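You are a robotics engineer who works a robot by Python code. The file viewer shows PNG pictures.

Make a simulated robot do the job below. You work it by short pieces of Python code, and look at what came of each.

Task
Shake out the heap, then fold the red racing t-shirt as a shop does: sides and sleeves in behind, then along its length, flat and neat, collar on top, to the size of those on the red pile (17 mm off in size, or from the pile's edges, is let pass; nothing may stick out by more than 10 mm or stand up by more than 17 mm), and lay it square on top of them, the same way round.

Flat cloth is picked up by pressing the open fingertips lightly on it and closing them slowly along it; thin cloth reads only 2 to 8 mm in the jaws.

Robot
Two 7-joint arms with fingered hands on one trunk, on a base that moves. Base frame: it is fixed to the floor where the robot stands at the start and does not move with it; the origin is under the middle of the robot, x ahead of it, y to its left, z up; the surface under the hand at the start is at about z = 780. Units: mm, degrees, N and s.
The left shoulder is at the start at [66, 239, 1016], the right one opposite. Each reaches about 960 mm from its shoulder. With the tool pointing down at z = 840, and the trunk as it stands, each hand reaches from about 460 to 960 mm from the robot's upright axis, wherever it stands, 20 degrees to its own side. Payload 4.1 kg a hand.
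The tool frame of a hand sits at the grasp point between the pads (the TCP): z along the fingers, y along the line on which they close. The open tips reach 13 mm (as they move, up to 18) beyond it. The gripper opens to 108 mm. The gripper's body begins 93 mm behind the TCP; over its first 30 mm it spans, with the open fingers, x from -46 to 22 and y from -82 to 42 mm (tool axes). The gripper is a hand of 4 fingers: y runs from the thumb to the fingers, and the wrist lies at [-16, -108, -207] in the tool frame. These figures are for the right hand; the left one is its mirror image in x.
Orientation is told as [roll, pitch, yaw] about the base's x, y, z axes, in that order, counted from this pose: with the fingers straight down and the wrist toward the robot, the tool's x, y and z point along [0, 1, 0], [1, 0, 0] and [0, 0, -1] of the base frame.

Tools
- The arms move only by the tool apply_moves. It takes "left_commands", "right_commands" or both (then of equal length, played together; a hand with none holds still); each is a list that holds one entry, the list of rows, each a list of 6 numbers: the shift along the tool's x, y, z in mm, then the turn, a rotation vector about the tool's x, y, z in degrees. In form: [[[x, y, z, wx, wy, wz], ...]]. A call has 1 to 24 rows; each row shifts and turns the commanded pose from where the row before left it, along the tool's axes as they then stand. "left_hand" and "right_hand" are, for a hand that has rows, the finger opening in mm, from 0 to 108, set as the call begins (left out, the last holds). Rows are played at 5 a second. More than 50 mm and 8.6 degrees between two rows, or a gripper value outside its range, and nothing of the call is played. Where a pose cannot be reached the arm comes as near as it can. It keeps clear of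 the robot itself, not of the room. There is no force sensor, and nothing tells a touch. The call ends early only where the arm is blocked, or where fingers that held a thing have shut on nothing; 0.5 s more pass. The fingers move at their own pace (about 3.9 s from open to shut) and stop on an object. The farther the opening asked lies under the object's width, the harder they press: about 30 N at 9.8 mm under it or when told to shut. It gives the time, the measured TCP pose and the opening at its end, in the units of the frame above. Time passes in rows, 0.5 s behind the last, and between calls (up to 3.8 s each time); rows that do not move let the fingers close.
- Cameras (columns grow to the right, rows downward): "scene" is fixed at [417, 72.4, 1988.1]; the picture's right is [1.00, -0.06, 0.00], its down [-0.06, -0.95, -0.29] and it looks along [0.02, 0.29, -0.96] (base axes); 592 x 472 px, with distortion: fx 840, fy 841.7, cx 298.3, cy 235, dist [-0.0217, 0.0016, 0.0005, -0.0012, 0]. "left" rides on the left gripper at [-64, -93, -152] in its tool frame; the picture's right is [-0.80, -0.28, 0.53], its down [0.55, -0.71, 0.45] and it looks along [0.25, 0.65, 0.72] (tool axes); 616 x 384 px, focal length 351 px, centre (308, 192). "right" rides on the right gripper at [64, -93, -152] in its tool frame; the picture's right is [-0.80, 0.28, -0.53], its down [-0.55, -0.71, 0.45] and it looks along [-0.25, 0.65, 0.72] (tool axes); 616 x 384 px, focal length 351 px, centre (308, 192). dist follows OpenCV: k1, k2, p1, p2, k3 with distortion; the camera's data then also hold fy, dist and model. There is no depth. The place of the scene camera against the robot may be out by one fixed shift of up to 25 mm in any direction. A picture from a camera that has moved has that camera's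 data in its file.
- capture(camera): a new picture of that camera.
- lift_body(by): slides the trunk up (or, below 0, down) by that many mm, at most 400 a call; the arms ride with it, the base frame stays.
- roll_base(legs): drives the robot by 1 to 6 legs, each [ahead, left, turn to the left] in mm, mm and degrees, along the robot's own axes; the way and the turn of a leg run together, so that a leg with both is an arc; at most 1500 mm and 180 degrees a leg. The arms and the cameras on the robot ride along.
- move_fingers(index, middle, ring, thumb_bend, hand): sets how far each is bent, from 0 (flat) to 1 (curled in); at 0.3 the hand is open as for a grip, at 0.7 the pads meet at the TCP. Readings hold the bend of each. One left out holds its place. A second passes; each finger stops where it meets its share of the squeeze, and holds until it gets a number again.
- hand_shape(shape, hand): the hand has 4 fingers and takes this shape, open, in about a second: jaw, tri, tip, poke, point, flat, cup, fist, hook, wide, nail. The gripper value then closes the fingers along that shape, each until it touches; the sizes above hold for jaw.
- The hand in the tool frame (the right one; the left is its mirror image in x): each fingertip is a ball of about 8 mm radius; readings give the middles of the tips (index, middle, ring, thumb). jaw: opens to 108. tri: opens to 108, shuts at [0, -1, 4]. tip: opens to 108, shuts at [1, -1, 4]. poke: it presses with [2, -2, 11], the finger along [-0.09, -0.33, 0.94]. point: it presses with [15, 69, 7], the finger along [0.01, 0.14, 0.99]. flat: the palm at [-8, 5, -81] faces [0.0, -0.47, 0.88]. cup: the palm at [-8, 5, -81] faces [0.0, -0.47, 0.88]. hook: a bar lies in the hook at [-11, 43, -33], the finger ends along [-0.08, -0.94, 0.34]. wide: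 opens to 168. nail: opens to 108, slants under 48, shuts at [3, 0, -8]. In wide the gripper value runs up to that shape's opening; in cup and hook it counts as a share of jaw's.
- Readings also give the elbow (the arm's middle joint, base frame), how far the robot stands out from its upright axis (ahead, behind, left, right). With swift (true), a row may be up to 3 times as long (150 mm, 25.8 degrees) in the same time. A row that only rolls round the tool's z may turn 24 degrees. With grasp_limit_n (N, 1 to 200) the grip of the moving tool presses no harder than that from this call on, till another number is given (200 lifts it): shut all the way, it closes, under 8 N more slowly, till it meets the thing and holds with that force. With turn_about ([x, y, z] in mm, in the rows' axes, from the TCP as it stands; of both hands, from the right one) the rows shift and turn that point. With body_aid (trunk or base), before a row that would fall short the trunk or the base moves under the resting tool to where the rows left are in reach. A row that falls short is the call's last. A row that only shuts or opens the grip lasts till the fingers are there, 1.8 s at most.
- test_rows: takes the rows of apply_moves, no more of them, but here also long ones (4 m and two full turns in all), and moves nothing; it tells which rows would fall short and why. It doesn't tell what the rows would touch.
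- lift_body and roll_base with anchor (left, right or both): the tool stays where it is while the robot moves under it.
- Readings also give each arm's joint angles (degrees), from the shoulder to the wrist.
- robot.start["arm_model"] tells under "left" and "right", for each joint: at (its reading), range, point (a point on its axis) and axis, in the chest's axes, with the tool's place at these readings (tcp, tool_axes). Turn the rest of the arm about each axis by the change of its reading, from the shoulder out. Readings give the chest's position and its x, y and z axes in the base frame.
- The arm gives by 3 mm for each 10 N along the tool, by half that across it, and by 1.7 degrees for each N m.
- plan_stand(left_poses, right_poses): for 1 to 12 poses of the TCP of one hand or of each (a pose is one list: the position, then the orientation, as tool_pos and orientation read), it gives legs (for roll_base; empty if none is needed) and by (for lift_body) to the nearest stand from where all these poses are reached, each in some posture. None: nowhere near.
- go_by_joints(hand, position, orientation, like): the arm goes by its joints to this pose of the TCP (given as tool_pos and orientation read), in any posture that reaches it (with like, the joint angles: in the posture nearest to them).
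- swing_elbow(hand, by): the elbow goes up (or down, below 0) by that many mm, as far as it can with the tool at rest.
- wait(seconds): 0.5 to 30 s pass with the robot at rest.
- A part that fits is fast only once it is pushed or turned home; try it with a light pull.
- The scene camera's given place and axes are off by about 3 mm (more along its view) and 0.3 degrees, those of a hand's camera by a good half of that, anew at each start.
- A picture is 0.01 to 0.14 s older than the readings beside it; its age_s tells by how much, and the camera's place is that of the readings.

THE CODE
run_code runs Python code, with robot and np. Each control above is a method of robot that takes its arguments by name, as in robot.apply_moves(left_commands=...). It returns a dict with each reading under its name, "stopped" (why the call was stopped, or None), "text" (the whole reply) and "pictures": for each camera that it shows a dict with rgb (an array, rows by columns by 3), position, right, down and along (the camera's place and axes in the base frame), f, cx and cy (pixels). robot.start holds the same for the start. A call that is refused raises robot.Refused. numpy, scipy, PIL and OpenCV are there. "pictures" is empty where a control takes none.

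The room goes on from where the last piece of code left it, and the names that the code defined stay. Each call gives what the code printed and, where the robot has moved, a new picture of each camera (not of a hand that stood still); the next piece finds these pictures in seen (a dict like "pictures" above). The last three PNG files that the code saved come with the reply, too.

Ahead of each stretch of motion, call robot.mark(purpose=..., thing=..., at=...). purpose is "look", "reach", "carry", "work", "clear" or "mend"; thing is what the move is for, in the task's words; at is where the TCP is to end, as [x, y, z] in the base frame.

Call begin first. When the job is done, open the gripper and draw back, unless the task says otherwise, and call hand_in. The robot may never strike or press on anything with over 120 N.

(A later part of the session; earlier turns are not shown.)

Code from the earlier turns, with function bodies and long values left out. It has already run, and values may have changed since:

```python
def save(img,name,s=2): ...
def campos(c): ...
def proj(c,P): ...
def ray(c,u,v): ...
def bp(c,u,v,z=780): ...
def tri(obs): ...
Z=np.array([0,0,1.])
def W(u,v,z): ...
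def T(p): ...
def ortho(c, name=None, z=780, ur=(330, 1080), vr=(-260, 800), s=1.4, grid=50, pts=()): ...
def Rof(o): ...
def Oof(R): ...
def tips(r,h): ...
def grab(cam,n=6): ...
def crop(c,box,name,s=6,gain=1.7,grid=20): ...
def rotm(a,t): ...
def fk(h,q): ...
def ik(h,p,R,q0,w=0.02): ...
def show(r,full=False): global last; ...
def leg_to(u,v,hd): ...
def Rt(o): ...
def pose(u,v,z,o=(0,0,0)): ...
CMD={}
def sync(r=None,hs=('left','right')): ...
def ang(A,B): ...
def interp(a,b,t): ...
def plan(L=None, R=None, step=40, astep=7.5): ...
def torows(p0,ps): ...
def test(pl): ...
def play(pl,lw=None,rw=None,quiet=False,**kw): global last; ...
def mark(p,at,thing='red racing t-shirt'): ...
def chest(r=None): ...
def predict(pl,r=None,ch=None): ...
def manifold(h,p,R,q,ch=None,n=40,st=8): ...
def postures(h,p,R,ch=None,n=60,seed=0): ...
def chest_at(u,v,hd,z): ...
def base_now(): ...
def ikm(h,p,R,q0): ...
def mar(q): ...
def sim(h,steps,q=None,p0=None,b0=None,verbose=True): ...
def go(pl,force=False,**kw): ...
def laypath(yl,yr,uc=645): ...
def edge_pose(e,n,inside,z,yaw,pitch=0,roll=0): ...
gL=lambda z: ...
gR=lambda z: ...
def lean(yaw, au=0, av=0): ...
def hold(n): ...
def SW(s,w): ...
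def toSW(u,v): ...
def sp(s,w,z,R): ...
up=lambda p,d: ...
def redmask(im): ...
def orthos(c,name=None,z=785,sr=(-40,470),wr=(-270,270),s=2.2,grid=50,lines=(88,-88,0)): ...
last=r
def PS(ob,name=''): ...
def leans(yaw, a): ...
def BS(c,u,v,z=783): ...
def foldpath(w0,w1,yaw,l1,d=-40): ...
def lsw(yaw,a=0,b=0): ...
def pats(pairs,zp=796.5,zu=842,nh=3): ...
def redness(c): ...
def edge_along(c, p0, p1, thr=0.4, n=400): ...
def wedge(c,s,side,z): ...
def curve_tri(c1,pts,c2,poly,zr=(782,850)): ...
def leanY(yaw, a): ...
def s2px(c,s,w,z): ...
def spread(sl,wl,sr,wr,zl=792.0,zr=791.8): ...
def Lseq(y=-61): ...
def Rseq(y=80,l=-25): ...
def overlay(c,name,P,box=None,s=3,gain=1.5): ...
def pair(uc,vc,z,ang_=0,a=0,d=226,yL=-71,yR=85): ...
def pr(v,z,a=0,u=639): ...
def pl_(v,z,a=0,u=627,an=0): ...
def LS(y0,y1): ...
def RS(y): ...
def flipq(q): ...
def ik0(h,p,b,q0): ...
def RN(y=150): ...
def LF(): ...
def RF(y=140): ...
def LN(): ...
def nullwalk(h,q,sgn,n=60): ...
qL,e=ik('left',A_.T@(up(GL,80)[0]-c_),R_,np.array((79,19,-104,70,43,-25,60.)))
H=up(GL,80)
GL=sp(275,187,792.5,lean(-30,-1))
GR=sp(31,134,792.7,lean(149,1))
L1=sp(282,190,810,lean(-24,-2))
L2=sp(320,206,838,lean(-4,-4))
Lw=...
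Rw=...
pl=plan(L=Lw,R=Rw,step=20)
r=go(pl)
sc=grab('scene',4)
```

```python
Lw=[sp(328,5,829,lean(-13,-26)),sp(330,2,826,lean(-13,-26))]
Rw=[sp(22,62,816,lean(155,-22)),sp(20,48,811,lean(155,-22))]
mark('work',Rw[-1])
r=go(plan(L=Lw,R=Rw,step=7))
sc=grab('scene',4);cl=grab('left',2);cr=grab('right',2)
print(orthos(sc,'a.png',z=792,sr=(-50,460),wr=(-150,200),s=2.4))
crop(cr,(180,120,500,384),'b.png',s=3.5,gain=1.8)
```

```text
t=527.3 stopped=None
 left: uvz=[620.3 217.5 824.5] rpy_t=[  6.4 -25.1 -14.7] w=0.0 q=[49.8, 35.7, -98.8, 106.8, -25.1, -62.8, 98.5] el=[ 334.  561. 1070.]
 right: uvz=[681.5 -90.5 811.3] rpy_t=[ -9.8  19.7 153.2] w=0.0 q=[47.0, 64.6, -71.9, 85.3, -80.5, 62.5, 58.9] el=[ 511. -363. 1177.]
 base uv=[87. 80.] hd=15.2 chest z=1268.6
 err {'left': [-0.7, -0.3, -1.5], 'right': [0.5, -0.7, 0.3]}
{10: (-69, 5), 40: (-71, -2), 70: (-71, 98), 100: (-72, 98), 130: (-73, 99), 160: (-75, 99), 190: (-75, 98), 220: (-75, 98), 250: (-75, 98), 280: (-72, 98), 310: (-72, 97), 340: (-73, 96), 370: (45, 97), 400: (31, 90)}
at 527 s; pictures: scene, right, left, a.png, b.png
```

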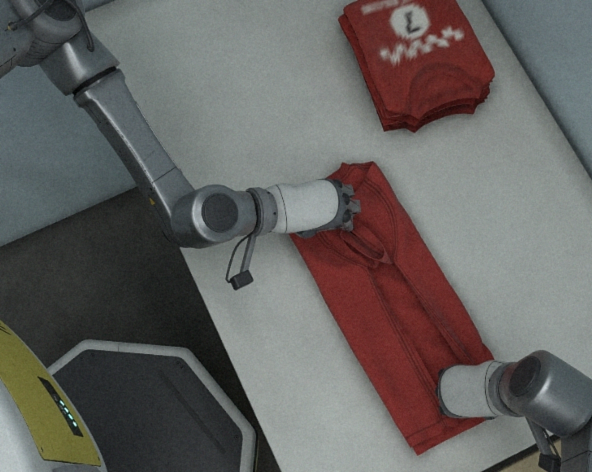

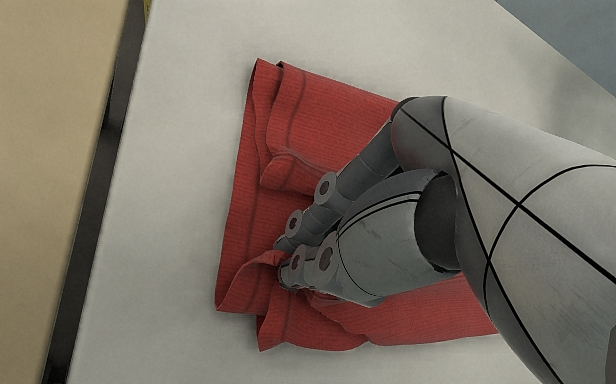

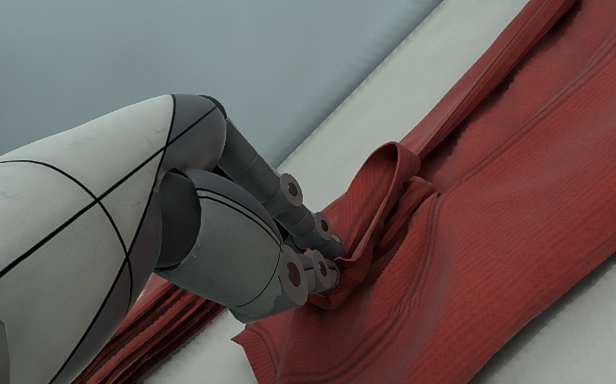

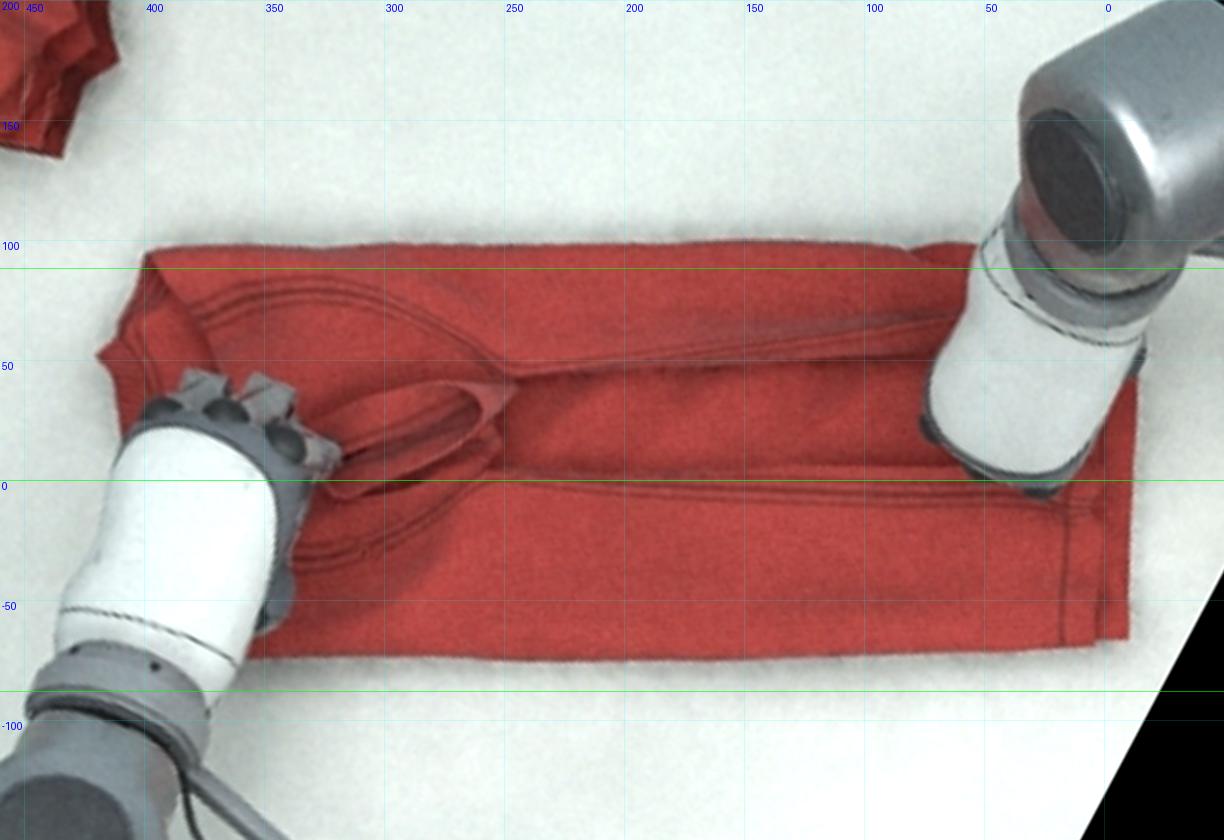

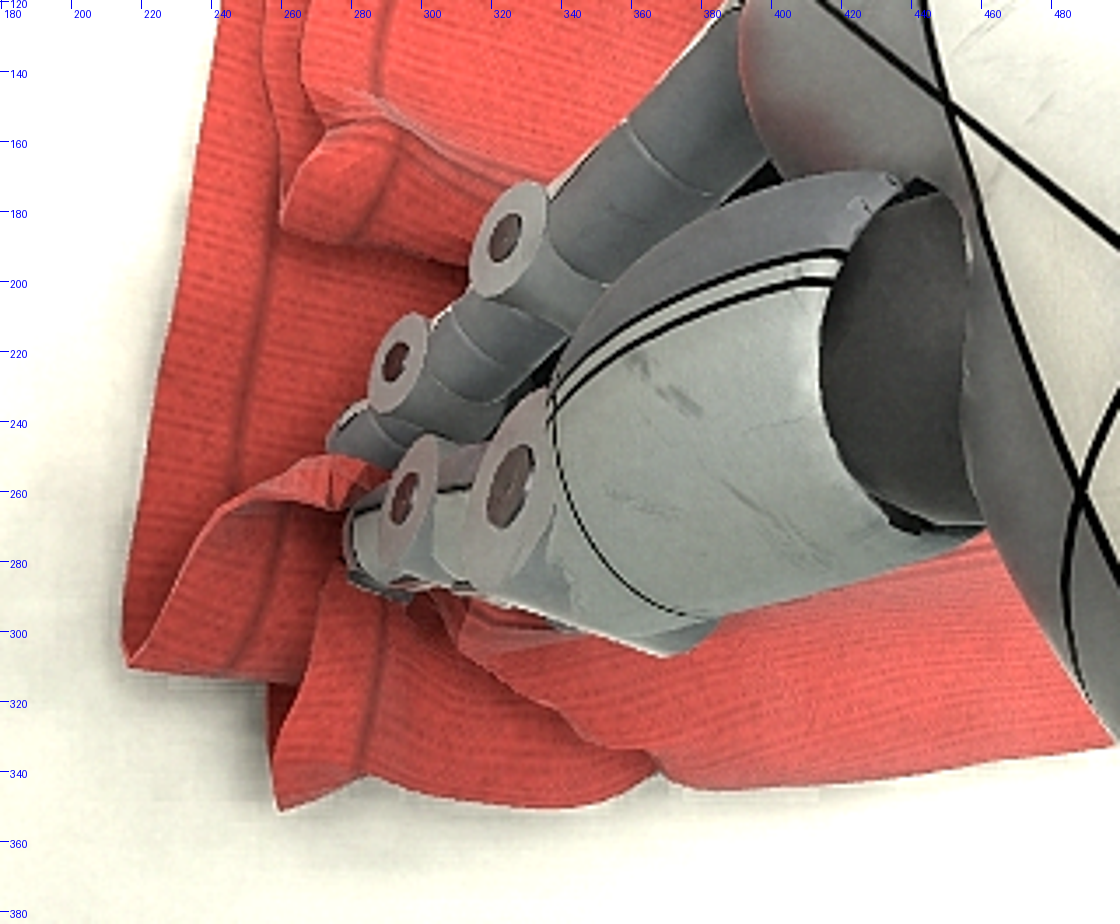

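```python
Lw=[sp(331,1,828,lean(-13,-26)),sp(331,0,826,lean(-13,-26)),sp(331,-1,823,lean(-13,-24))]
Rw=[sp(19,48,830,lean(156,-22)),sp(18,34,822,lean(157,-22)),sp(18,29,812,lean(157,-19))]
mark('work',Rw[-1])
r=go(plan(L=Lw,R=Rw,step=7))
sc=grab('scene',4);cl=grab('left',2);cr=grab('right',2)
print(orthos(sc,'a.png',z=792,sr=(-50,460),wr=(-150,200),s=2.4))
crop(cr,(180,120,500,384),'b.png',s=3.5,gain=1.8)
```

```text
t=529.4 stopped=None
 left: uvz=[617.4 218.5 822.2] rpy_t=[  5.9 -23.6 -14.5] w=0.0 q=[49.9, 36.0, -98.8, 107.4, -23.3, -62.4, 97.8] el=[ 334.  563. 1071.]
 right: uvz=[662.7 -92.8 812.9] rpy_t=[ -7.9  17.5 155.7] w=0.0 q=[46.9, 65.1, -72.4, 86.8, -79.7, 64.8, 58.6] el=[ 510. -366. 1178.]
 base uv=[87. 80.] hd=15.2 chest z=1268.6
 err {'left': [-0.6, -0.1, -0.8], 'right': [0.5, -0.1, 0.9]}
{10: (-70, -14), 40: (-72, -18), 70: (-72, 87), 100: (-73, 90), 130: (-74, 90), 160: (-75, 90), 190: (-75, 91), 220: (-75, 92), 250: (-75, 92), 280: (-73, 92), 310: (-73, 94), 340: (-73, 95), 370: (42, 96), 400: (31, 85)}
at 530 s; pictures: scene, right, left, a.png, b.png
```

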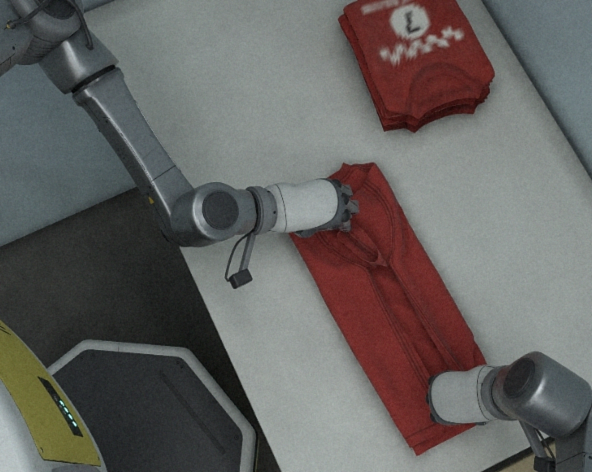

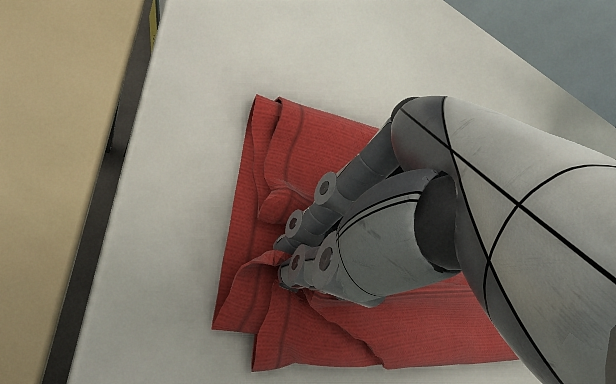

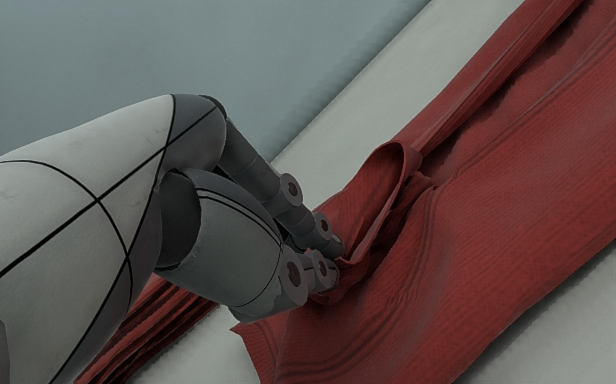

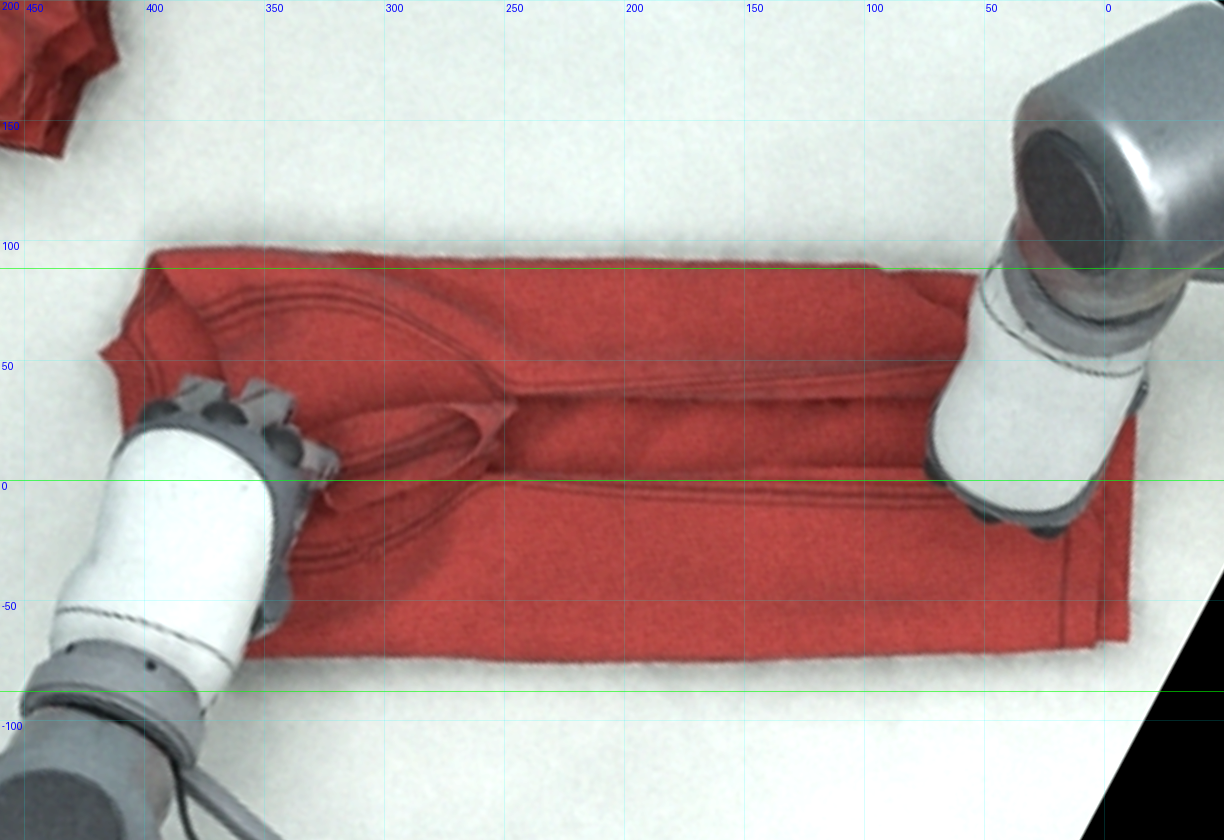

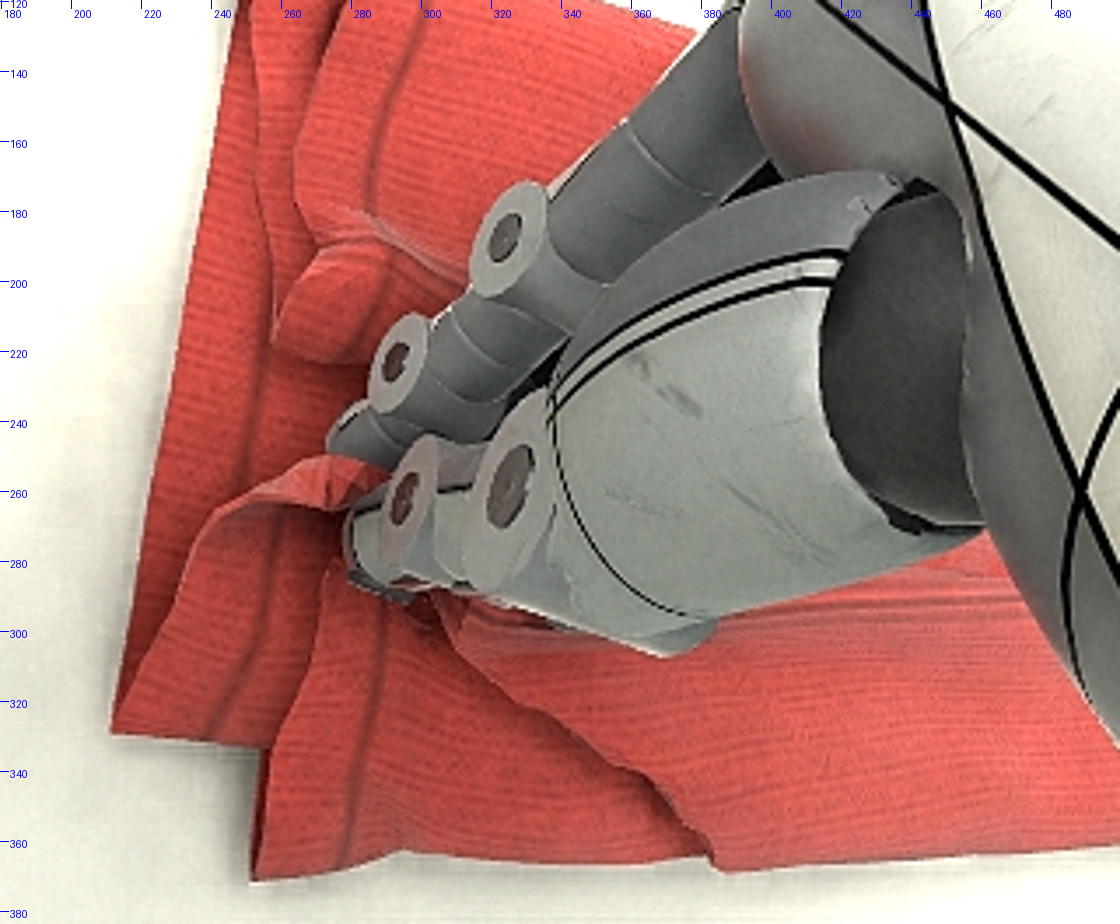

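```python
Lw=[CMD['left']]*3+[sp(330,-6,821,lean(-12,-20)),sp(328,-17,820,lean(-11,-13)),sp(325,-30,819,lean(-10,-7)),sp(322,-44,819,lean(-9,-2)),sp(320,-56,821,lean(-9,2)),sp(318,-64,834,lean(-10,2)),sp(312,-70,858,lean(-15,0)),sp(300,-75,880,lean(-22,0))]
Rw=[CMD['right']]*3+[sp(18,27,812,lean(157,-12)),sp(18,22,812,lean(157,-5)),sp(19,15,812,lean(157,2)),sp(19,7,812,lean(157,8)),sp(19,0,814,lean(157,11)),sp(18,-2,828,lean(155,10)),sp(10,8,852,lean(149,6)),sp(0,25,872,lean(142,2))]
pl={'left':Lw,'right':Rw};predict(pl)
mark('clear',Lw[-1])
r=go(pl,lw=30,rw=26)
sc=grab('scene',4);cl=grab('left',2);cr=grab('right',2)
print(orthos(sc,'a.png',z=792,sr=(-50,460),wr=(-150,200),s=2.4))
```

```text
left q [ 64.  39. -99. 126.  16. -65.  84.] elbow [ 387.  566. 1159.] vmax 566.0 zmin 1073.0 err 0.0
right q [ 48.  65. -70.  75. -60.  81.  63.] elbow [ 518. -365. 1181.] vmax -308.0 zmin 1135.0 err 0.0
t=533.1 stopped=None
 left: uvz=[544.8 184.3 878.9] rpy_t=[  0.3  -0.2 -21.8] w=30.2 q=[64.4, 38.4, -98.9, 127.0, 15.7, -66.4, 84.9] el=[ 386.  567. 1156.]
 right: uvz=[ 659.7 -110.3  872.4] rpy_t=[  1.   -1.5 141.8] w=27.7 q=[48.2, 65.6, -69.6, 76.4, -59.9, 80.7, 62.9] el=[ 514. -365. 1185.]
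 base uv=[87. 80.] hd=15.2 chest z=1267.7
 err {'left': [-0.6, 0.0, -1.1], 'right': [0.8, 0.6, 0.4]}
{10: (-70, 2), 40: (-72, 5), 70: (-72, 86), 100: (-73, 88), 130: (-74, 90), 160: (-75, 91), 190: (-75, 92), 220: (-75, 94), 250: (-75, 94), 280: (-73, 95), 310: (-72, 97), 340: (15, 97), 370: (6, 98), 400: (-24, 82)}
at 533 s; pictures: scene, right, left, a.png
```

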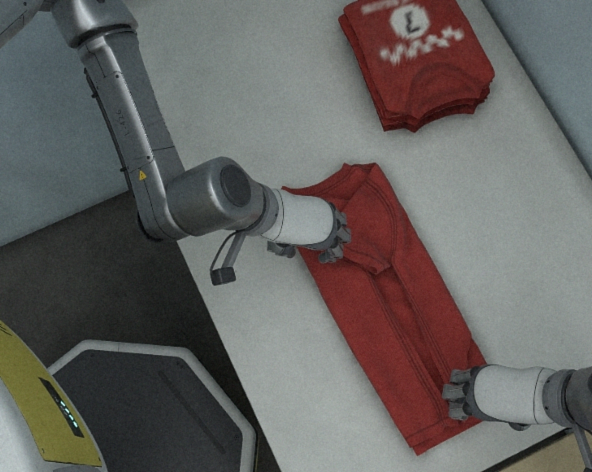

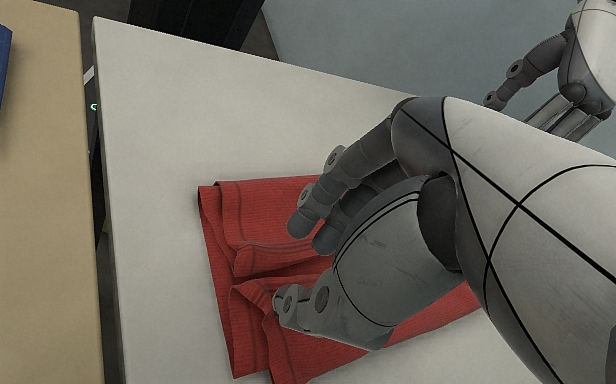

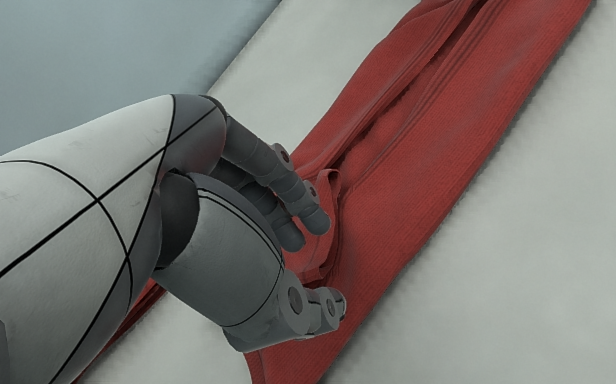

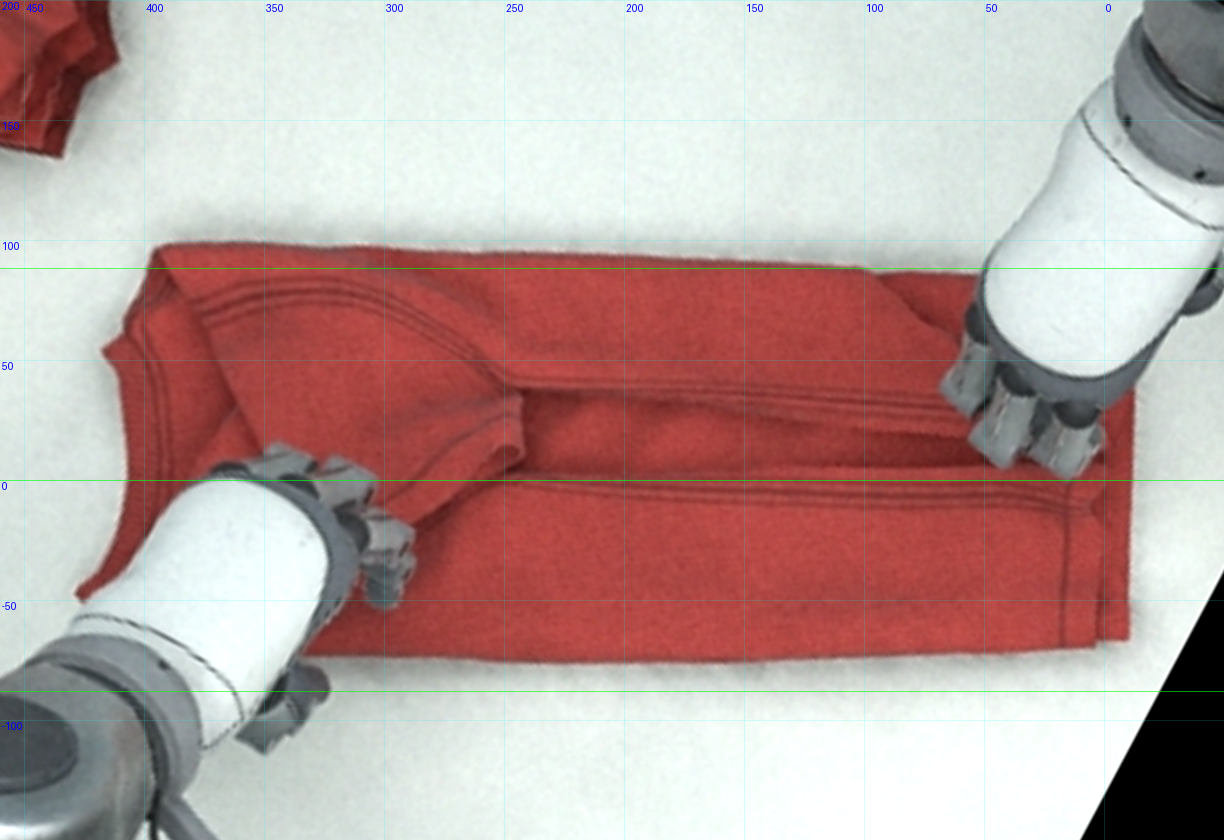

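```python
crop(sc,(330,150,450,300),'a.png',s=7,gain=2.0,grid=10)
crop(cl,(260,100,400,320),'b.png',s=5,gain=2.2,grid=10)
crop(cr,(180,160,480,384),'c.png',s=4,gain=1.8,grid=20)
```

```text
at 533 s; pictures: a.png, b.png, c.png
```

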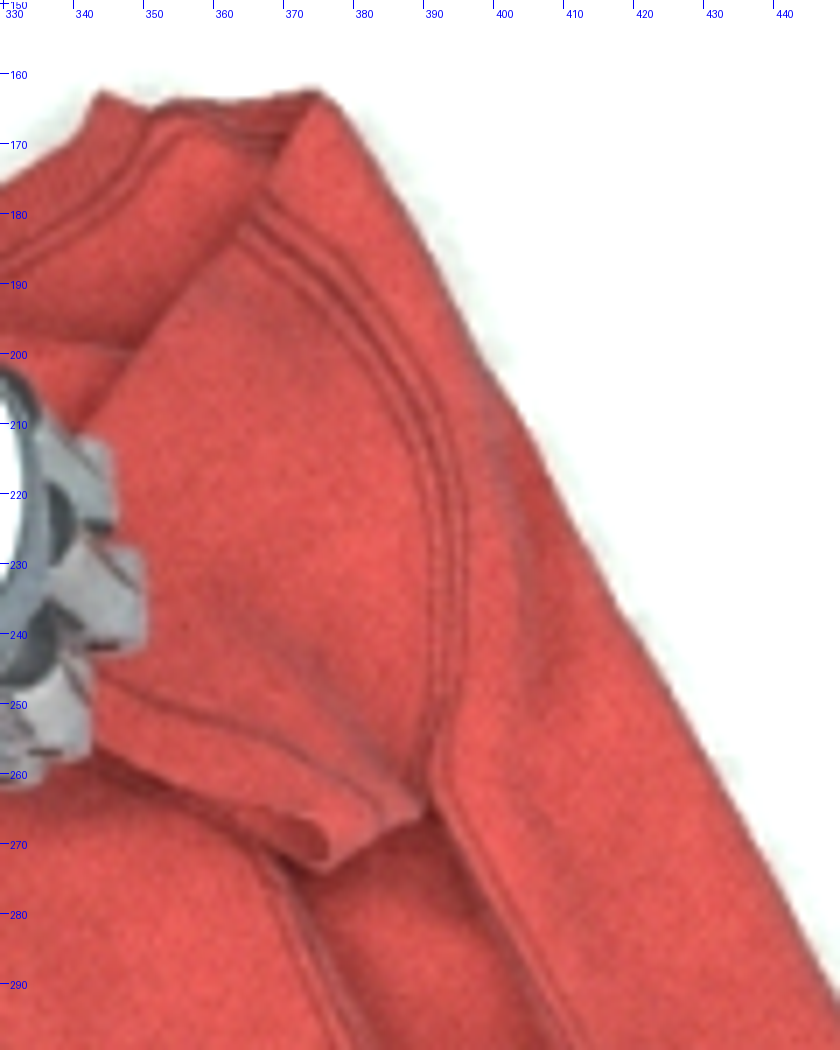

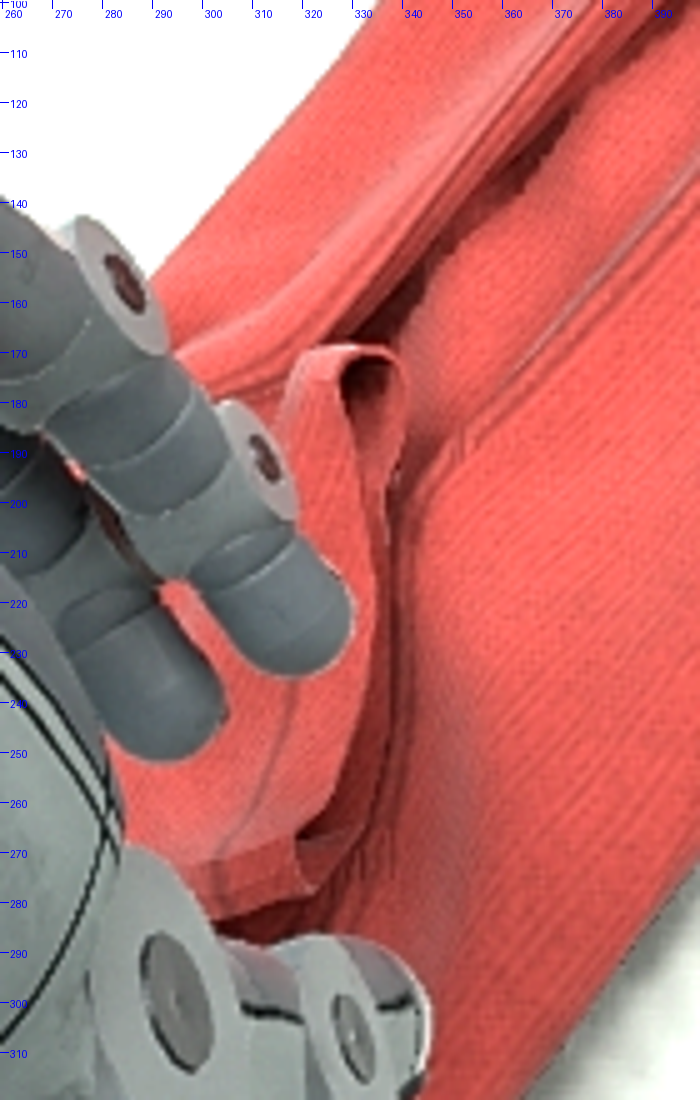

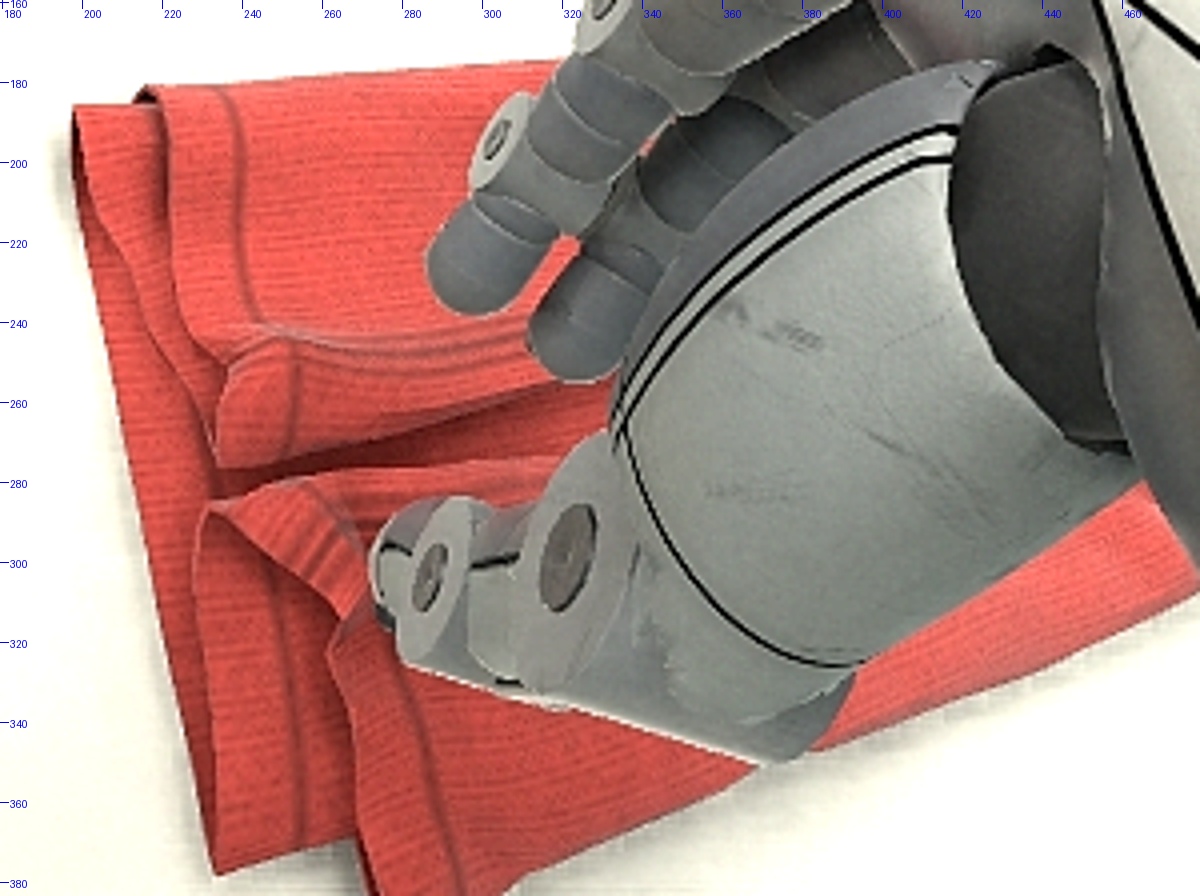

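```python
print(curve_tri(sc,[(345,257),(355,262),(365,266),(372,266),(376,270)],cl,[(325,260),(333,225),(331,198),(328,175),(335,170)]))
print(curve_tri(sc,[(391,262),(397,272),(408,292)],cl,[(295,178),(325,165),(345,145),(390,100)]))
PS([(sc,376,274),(cl,339,172)],'loop end')
for p in [(198,186),(232,378),(222,182),(268,370),(215,282)]: print(p,BS(cr,*p,786),BS(cr,*p,792))
```

```text
[([281.0, -21.0], 812.5, 0.2), ([266.0, -13.0], 821.5, 0.0), ([251.0, -6.0], 835.5, 0.1), ([249.0, 5.0], 825.0, 0.1), ([241.0, 8.0], 821.5, 0.1)]
[([244.0, 35.0], 810.5, 0.2), ([228.0, 37.0], 802.5, 0.2), ([195.0, 38.0], 796.0, 0.4)]
loop end [238.1   6.5] [629.7 126.1 816.5] [[0.0, -0.7], [1.1, -0.5]]
(198, 186) [ -8. -71.] [-10. -68.]
(232, 378) [-16.  68.] [-19.  67.]
(222, 182) [ 13. -74.] [ 10. -70.]
(268, 370) [ 9. 71.] [ 6. 71.]
(215, 282) [-13.   6.] [-15.   7.]
at 533 s; pictures: none, as the robot has not moved
```

```python
yl=-87.4;yf=92.6
def LL(): return [sp(258,8,845,lean(-55)),sp(258,8,797,lean(-55)),sp(200,-20,865,lean(-65)),sp(16,-60,835,lean(yl)),sp(16,-60,792.5,lean(yl)),sp(180,-60,950,lean(yl)),sp(320,-60,860,leans(yl,15)),sp(355,-60,815,leans(yl,26)),sp(390,-60,817,leans(yl,-10))]
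def RL(): return [sp(13,62,835,lean(yf)),sp(13,62,792.5,lean(yf)),sp(180,62,950,lean(yf)),sp(320,62,860,leans(yf,12)),sp(355,62,815,leans(yf,20)),sp(390,62,817,leans(yf,-10))]
for b in [None,(60,60,5,1268),(60,60,5,1190)]:
    print(b)
    sim('left',[(LL()[0],b)]+[(p,None) for p in LL()[1:]]);sim('right',[(RL()[0],b)]+[(p,None) for p in RL()[1:]])
print(robot.test_rows(left_commands=[torows(CMD['left'],LL())])['text'])
print(robot.test_rows(right_commands=[torows(CMD['right'],RL())])['text'])
```

```text
None
  l [630. 146. 845.] q [  78.   31. -110.  103.   35.  -24.   54.] el [ 447.  508. 1222.] vmax 560 marg 23 err 0.0
  l [630. 146. 797.] q [  73.   28. -110.   97.   32.  -22.   53.] el [ 441.  500. 1180.] vmax 500 marg 37 err 0.0
  l [605.  87. 865.] q [  85.   25. -112.  104.   39.  -21.   52.] el [ 470.  465. 1250.] vmax 485 marg 35 err 0.0
  l [573. -99. 835.] q [ 100.   -7. -126.   82.   55.    3.   47.] el [ 486.  238. 1279.] vmax 429 marg 16 err 0.0
  l [573. -99. 792.] q [  95.  -10. -129.   76.   55.    4.   45.] el [ 482.  232. 1240.] vmax 232 marg 13 err 0.0
  l [566.  65. 950.] q [ 109.   21. -126.  110.   48.    3.   45.] el [ 477.  395. 1399.] vmax 395 marg 20 err 0.0
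  l [560. 205. 860.] q [  85.   40. -128.  105.   37.   18.   27.] el [ 427.  551. 1280.] vmax 551 marg 19 err 0.0
  l [558. 240. 815.] q [  75.   41. -128.   93.   35.   35.   21.] el [ 404.  571. 1218.] vmax 571 marg 19 err 0.0
  l [556. 275. 817.] q [  96.   31. -142.  105.   37.    6.   34.] el [ 460.  489. 1330.] vmax 567 marg 5 err 0.0
  r [695. -96. 835.] q [ 39.  69. -67.  82. -57.  47.  97.] el [ 480. -399. 1171.] vmax -370 marg 38 err 0.0
  r [695. -96. 792.] q [ 36.  65. -67.  77. -57.  45.  93.] el [ 480. -388. 1144.] vmax -388 marg 67 err 0.0
  r [688.  71. 950.] q [ 60.  62. -73.  92. -69.  46. 130.] el [ 556. -325. 1221.] vmax -325 marg 42 err 0.0
  r [681. 210. 860.] q [ 70.  36. -84.  73. -83.  48. 147.] el [ 606. -153. 1188.] vmax -153 marg 25 err 0.0
  r [680. 245. 815.] q [ 71.  24. -88.  59. -85.  52. 148.] el [ 599.  -77. 1169.] vmax -77 marg 24 err 0.0
  r [678. 280. 817.] q [ 53.  29. -71.  65. -73.  36. 122.] el [ 563. -152. 1082.] vmax -100 marg 28 err 0.0
(60, 60, 5, 1268)
  l [630. 146. 845.] q [  74.   44. -109.  106.   30.  -23.   57.] el [ 451.  505. 1229.] vmax 559 marg 22 err 0.0
  l [630. 146. 797.] q [  68.   41. -108.  100.   27.  -21.   56.] el [ 445.  497. 1187.] vmax 497 marg 39 err 0.0
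  l [605.  87. 865.] q [  81.   39. -112.  108.   34.  -21.   54.] el [ 476.  464. 1253.] vmax 483 marg 35 err 0.0
  l [573. -99. 835.] q [  93.    9. -123.   89.   47.   -3.   48.] el [ 511.  256. 1268.] vmax 430 marg 24 err 0.0
  l [573. -99. 792.] q [  88.    7. -124.   83.   46.   -2.   46.] el [ 506.  252. 1229.] vmax 252 marg 23 err 0.0
  l [566.  65. 950.] q [ 104.   36. -129.  114.   42.    1.   46.] el [ 486.  402. 1395.] vmax 402 marg 18 err 0.0
  l [560. 205. 860.] q [  81.   54. -127.  107.   32.   19.   28.] el [ 425.  547. 1281.] vmax 547 marg 20 err 0.0
  l [558. 240. 815.] q [  70.   54. -125.   95.   33.   37.   21.] el [ 403.  564. 1222.] vmax 564 marg 22 err 0.0
  l [556. 275. 817.] q [  92.   45. -143.  107.   32.    6.   35.] el [ 462.  489. 1330.] vmax 560 marg 4 err 0.0
  r [695. -96. 835.] q [ 51.  51. -70.  67. -62.  55.  98.] el [ 454. -383. 1140.] vmax -368 marg 37 err 0.0
  r [695. -96. 792.] q [ 49.  47. -70.  61. -61.  54.  93.] el [ 451. -368. 1115.] vmax -368 marg 59 err 0.0
  r [688.  71. 950.] q [ 68.  43. -75.  75. -68.  53. 124.] el [ 518. -305. 1200.] vmax -305 marg 48 err 0.0
  r [681. 210. 860.] q [ 74.  16. -84.  50. -75.  53. 132.] el [ 536. -126. 1173.] vmax -126 marg 39 err 0.0
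  r [680. 245. 815.] q [ 74.   1. -88.  29. -76.  57. 128.] el [ 507.  -35. 1153.] vmax -35 marg 24 err 0.0
  r [678. 280. 817.] q [ 60.   9. -70.  40. -65.  44. 106.] el [ 494. -108. 1084.] vmax -61 marg 28 err 0.0
(60, 60, 5, 1190)
  l [630. 146. 845.] q [  82.   49. -108.  115.   41.  -26.   53.] el [ 448.  516. 1211.] vmax 562 marg 20 err 0.0
  l [630. 146. 797.] q [  76.   47. -107.  110.   36.  -26.   53.] el [ 448.  513. 1167.] vmax 513 marg 34 err 0.0
  l [605.  87. 865.] q [  89.   44. -110.  116.   46.  -24.   49.] el [ 472.  474. 1237.] vmax 496 marg 28 err 0.0
  l [573. -99. 835.] q [ 102.   13. -120.   98.   63.   -5.   38.] el [ 509.  261. 1264.] vmax 441 marg 27 err 0.0
  l [573. -99. 792.] q [  96.   12. -120.   94.   59.   -7.   37.] el [ 512.  264. 1219.] vmax 264 marg 27 err 0.0
  l [566.  65. 950.] q [ 120.   35. -135.  119.   59.    9.   39.] el [ 454.  367. 1412.] vmax 367 marg 12 err 0.0
  l [560. 205. 860.] q [  98.   55. -138.  116.   48.   22.   20.] el [ 428.  527. 1298.] vmax 527 marg 9 err 0.0
  l [558. 240. 815.] q [  86.   56. -138.  106.   46.   38.   15.] el [ 419.  552. 1237.] vmax 552 marg 9 err 0.0
  l [556. 275. 817.] q [ 102.   49. -147.  110.   12.   11.   58.] el [ 444.  494. 1318.] vmax 545 marg 0 err 0.0
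  r [695. -96. 835.] q [ 56.  56. -69.  74. -61.  58. 105.] el [ 457. -401. 1106.] vmax -370 marg 36 err 0.0
  r [695. -96. 792.] q [ 53.  54. -70.  71. -62.  56. 101.] el [ 456. -392. 1082.] vmax -392 marg 59 err 0.0
  r [688.  71. 950.] q [ 73.  46. -72.  78. -66.  57. 129.] el [ 523. -312. 1165.] vmax -312 marg 43 err 0.0
  r [681. 210. 860.] q [ 80.  20. -83.  57. -75.  57. 137.] el [ 548. -141. 1144.] vmax -141 marg 35 err 0.0
  r [680. 245. 815.] q [ 81.   8. -87.  41. -76.  61. 136.] el [ 531.  -61. 1126.] vmax -61 marg 31 err 0.0
  r [678. 280. 817.] q [ 66.  15. -71.  51. -68.  45. 119.] el [ 520. -136. 1049.] vmax -85 marg 34 err 0.0
every row is in reach
left fingertips at the last pose, as now bent (base frame): [[414.0, 439.0, 808.0], [431.0, 448.0, 808.0], [447.0, 454.0, 812.0], [403.0, 485.0, 817.0]]
every row is in reach
right fingertips at the last pose, as now bent (base frame): [[507.0, 531.0, 818.0], [525.0, 539.0, 818.0], [541.0, 545.0, 822.0], [534.0, 496.0, 811.0]]
at 533 s; pictures: scene
```

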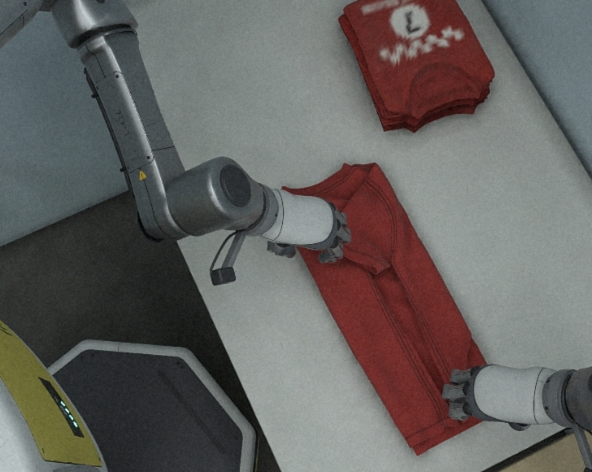

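```python
def seqplan(h,items):
    sv=CMD[h];out=[]
    for p,st in items:
        if p is None: out+=[CMD[h]]*st;continue
        out+=plan(**{h[0].upper():[p]},step=st)[h];CMD[h]=p
    CMD[h]=sv;return out
Pa=sp(254,12,798,lean(-48));Pb=sp(284,8,798,lean(-52))
Lp=seqplan('left',[(up(Pa,55),30),(up(Pa,14),20),(Pa,6),(None,3),(up(Pa,36),18),(up(Pb,34),30),(up(Pb,12),22),(Pb,6),(None,3),(up(Pb,40),20)])
mark('work',Pa)
go({'left':Lp},lw=14,quiet=True)
HL=sp(16,-60,835,lean(yl));HR=sp(13,62,835,lean(yf))
mark('reach',HL)
r=go(plan(L=[sp(230,-10,865,lean(-60)),sp(70,-58,862,lean(-82)),HL],R=[sp(3,40,870,lean(128)),sp(8,60,858,lean(100)),HR],step=[30,38,28]),lw=46,rw=48)
sc=grab('scene',4);cl=grab('left',2);cr=grab('right',2)
overlay(cl,'a.png',tips(last,'left')-Z*48,box=(220,150,500,384),s=4,gain=2.0)
overlay(cr,'b.png',tips(last,'right')-Z*48,box=(100,150,400,384),s=4)
crop(cr,(150,0,450,200),'c.png',s=4,gain=1.7)
```

```text
t=542.0 stopped=None
 left: uvz=[573.4 -99.  832.6] rpy_t=[  0.1   0.2 -87.2] w=45.0 q=[74.4, 0.2, -93.3, 84.2, 71.2, -36.1, -0.1] el=[ 468.  318. 1148.]
 right: uvz=[696.  -96.2 835.3] rpy_t=[-0.2 -0.2 92.5] w=45.7 q=[38.7, 69.5, -66.2, 82.5, -57.3, 46.4, 97.3] el=[ 476. -399. 1173.]
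 base uv=[87. 80.] hd=15.2 chest z=1268.0
 err {'left': [0.0, -0.3, -2.4], 'right': [0.7, -0.0, 0.3]}
at 542 s; pictures: scene, right, left, a.png, b.png, c.png
```

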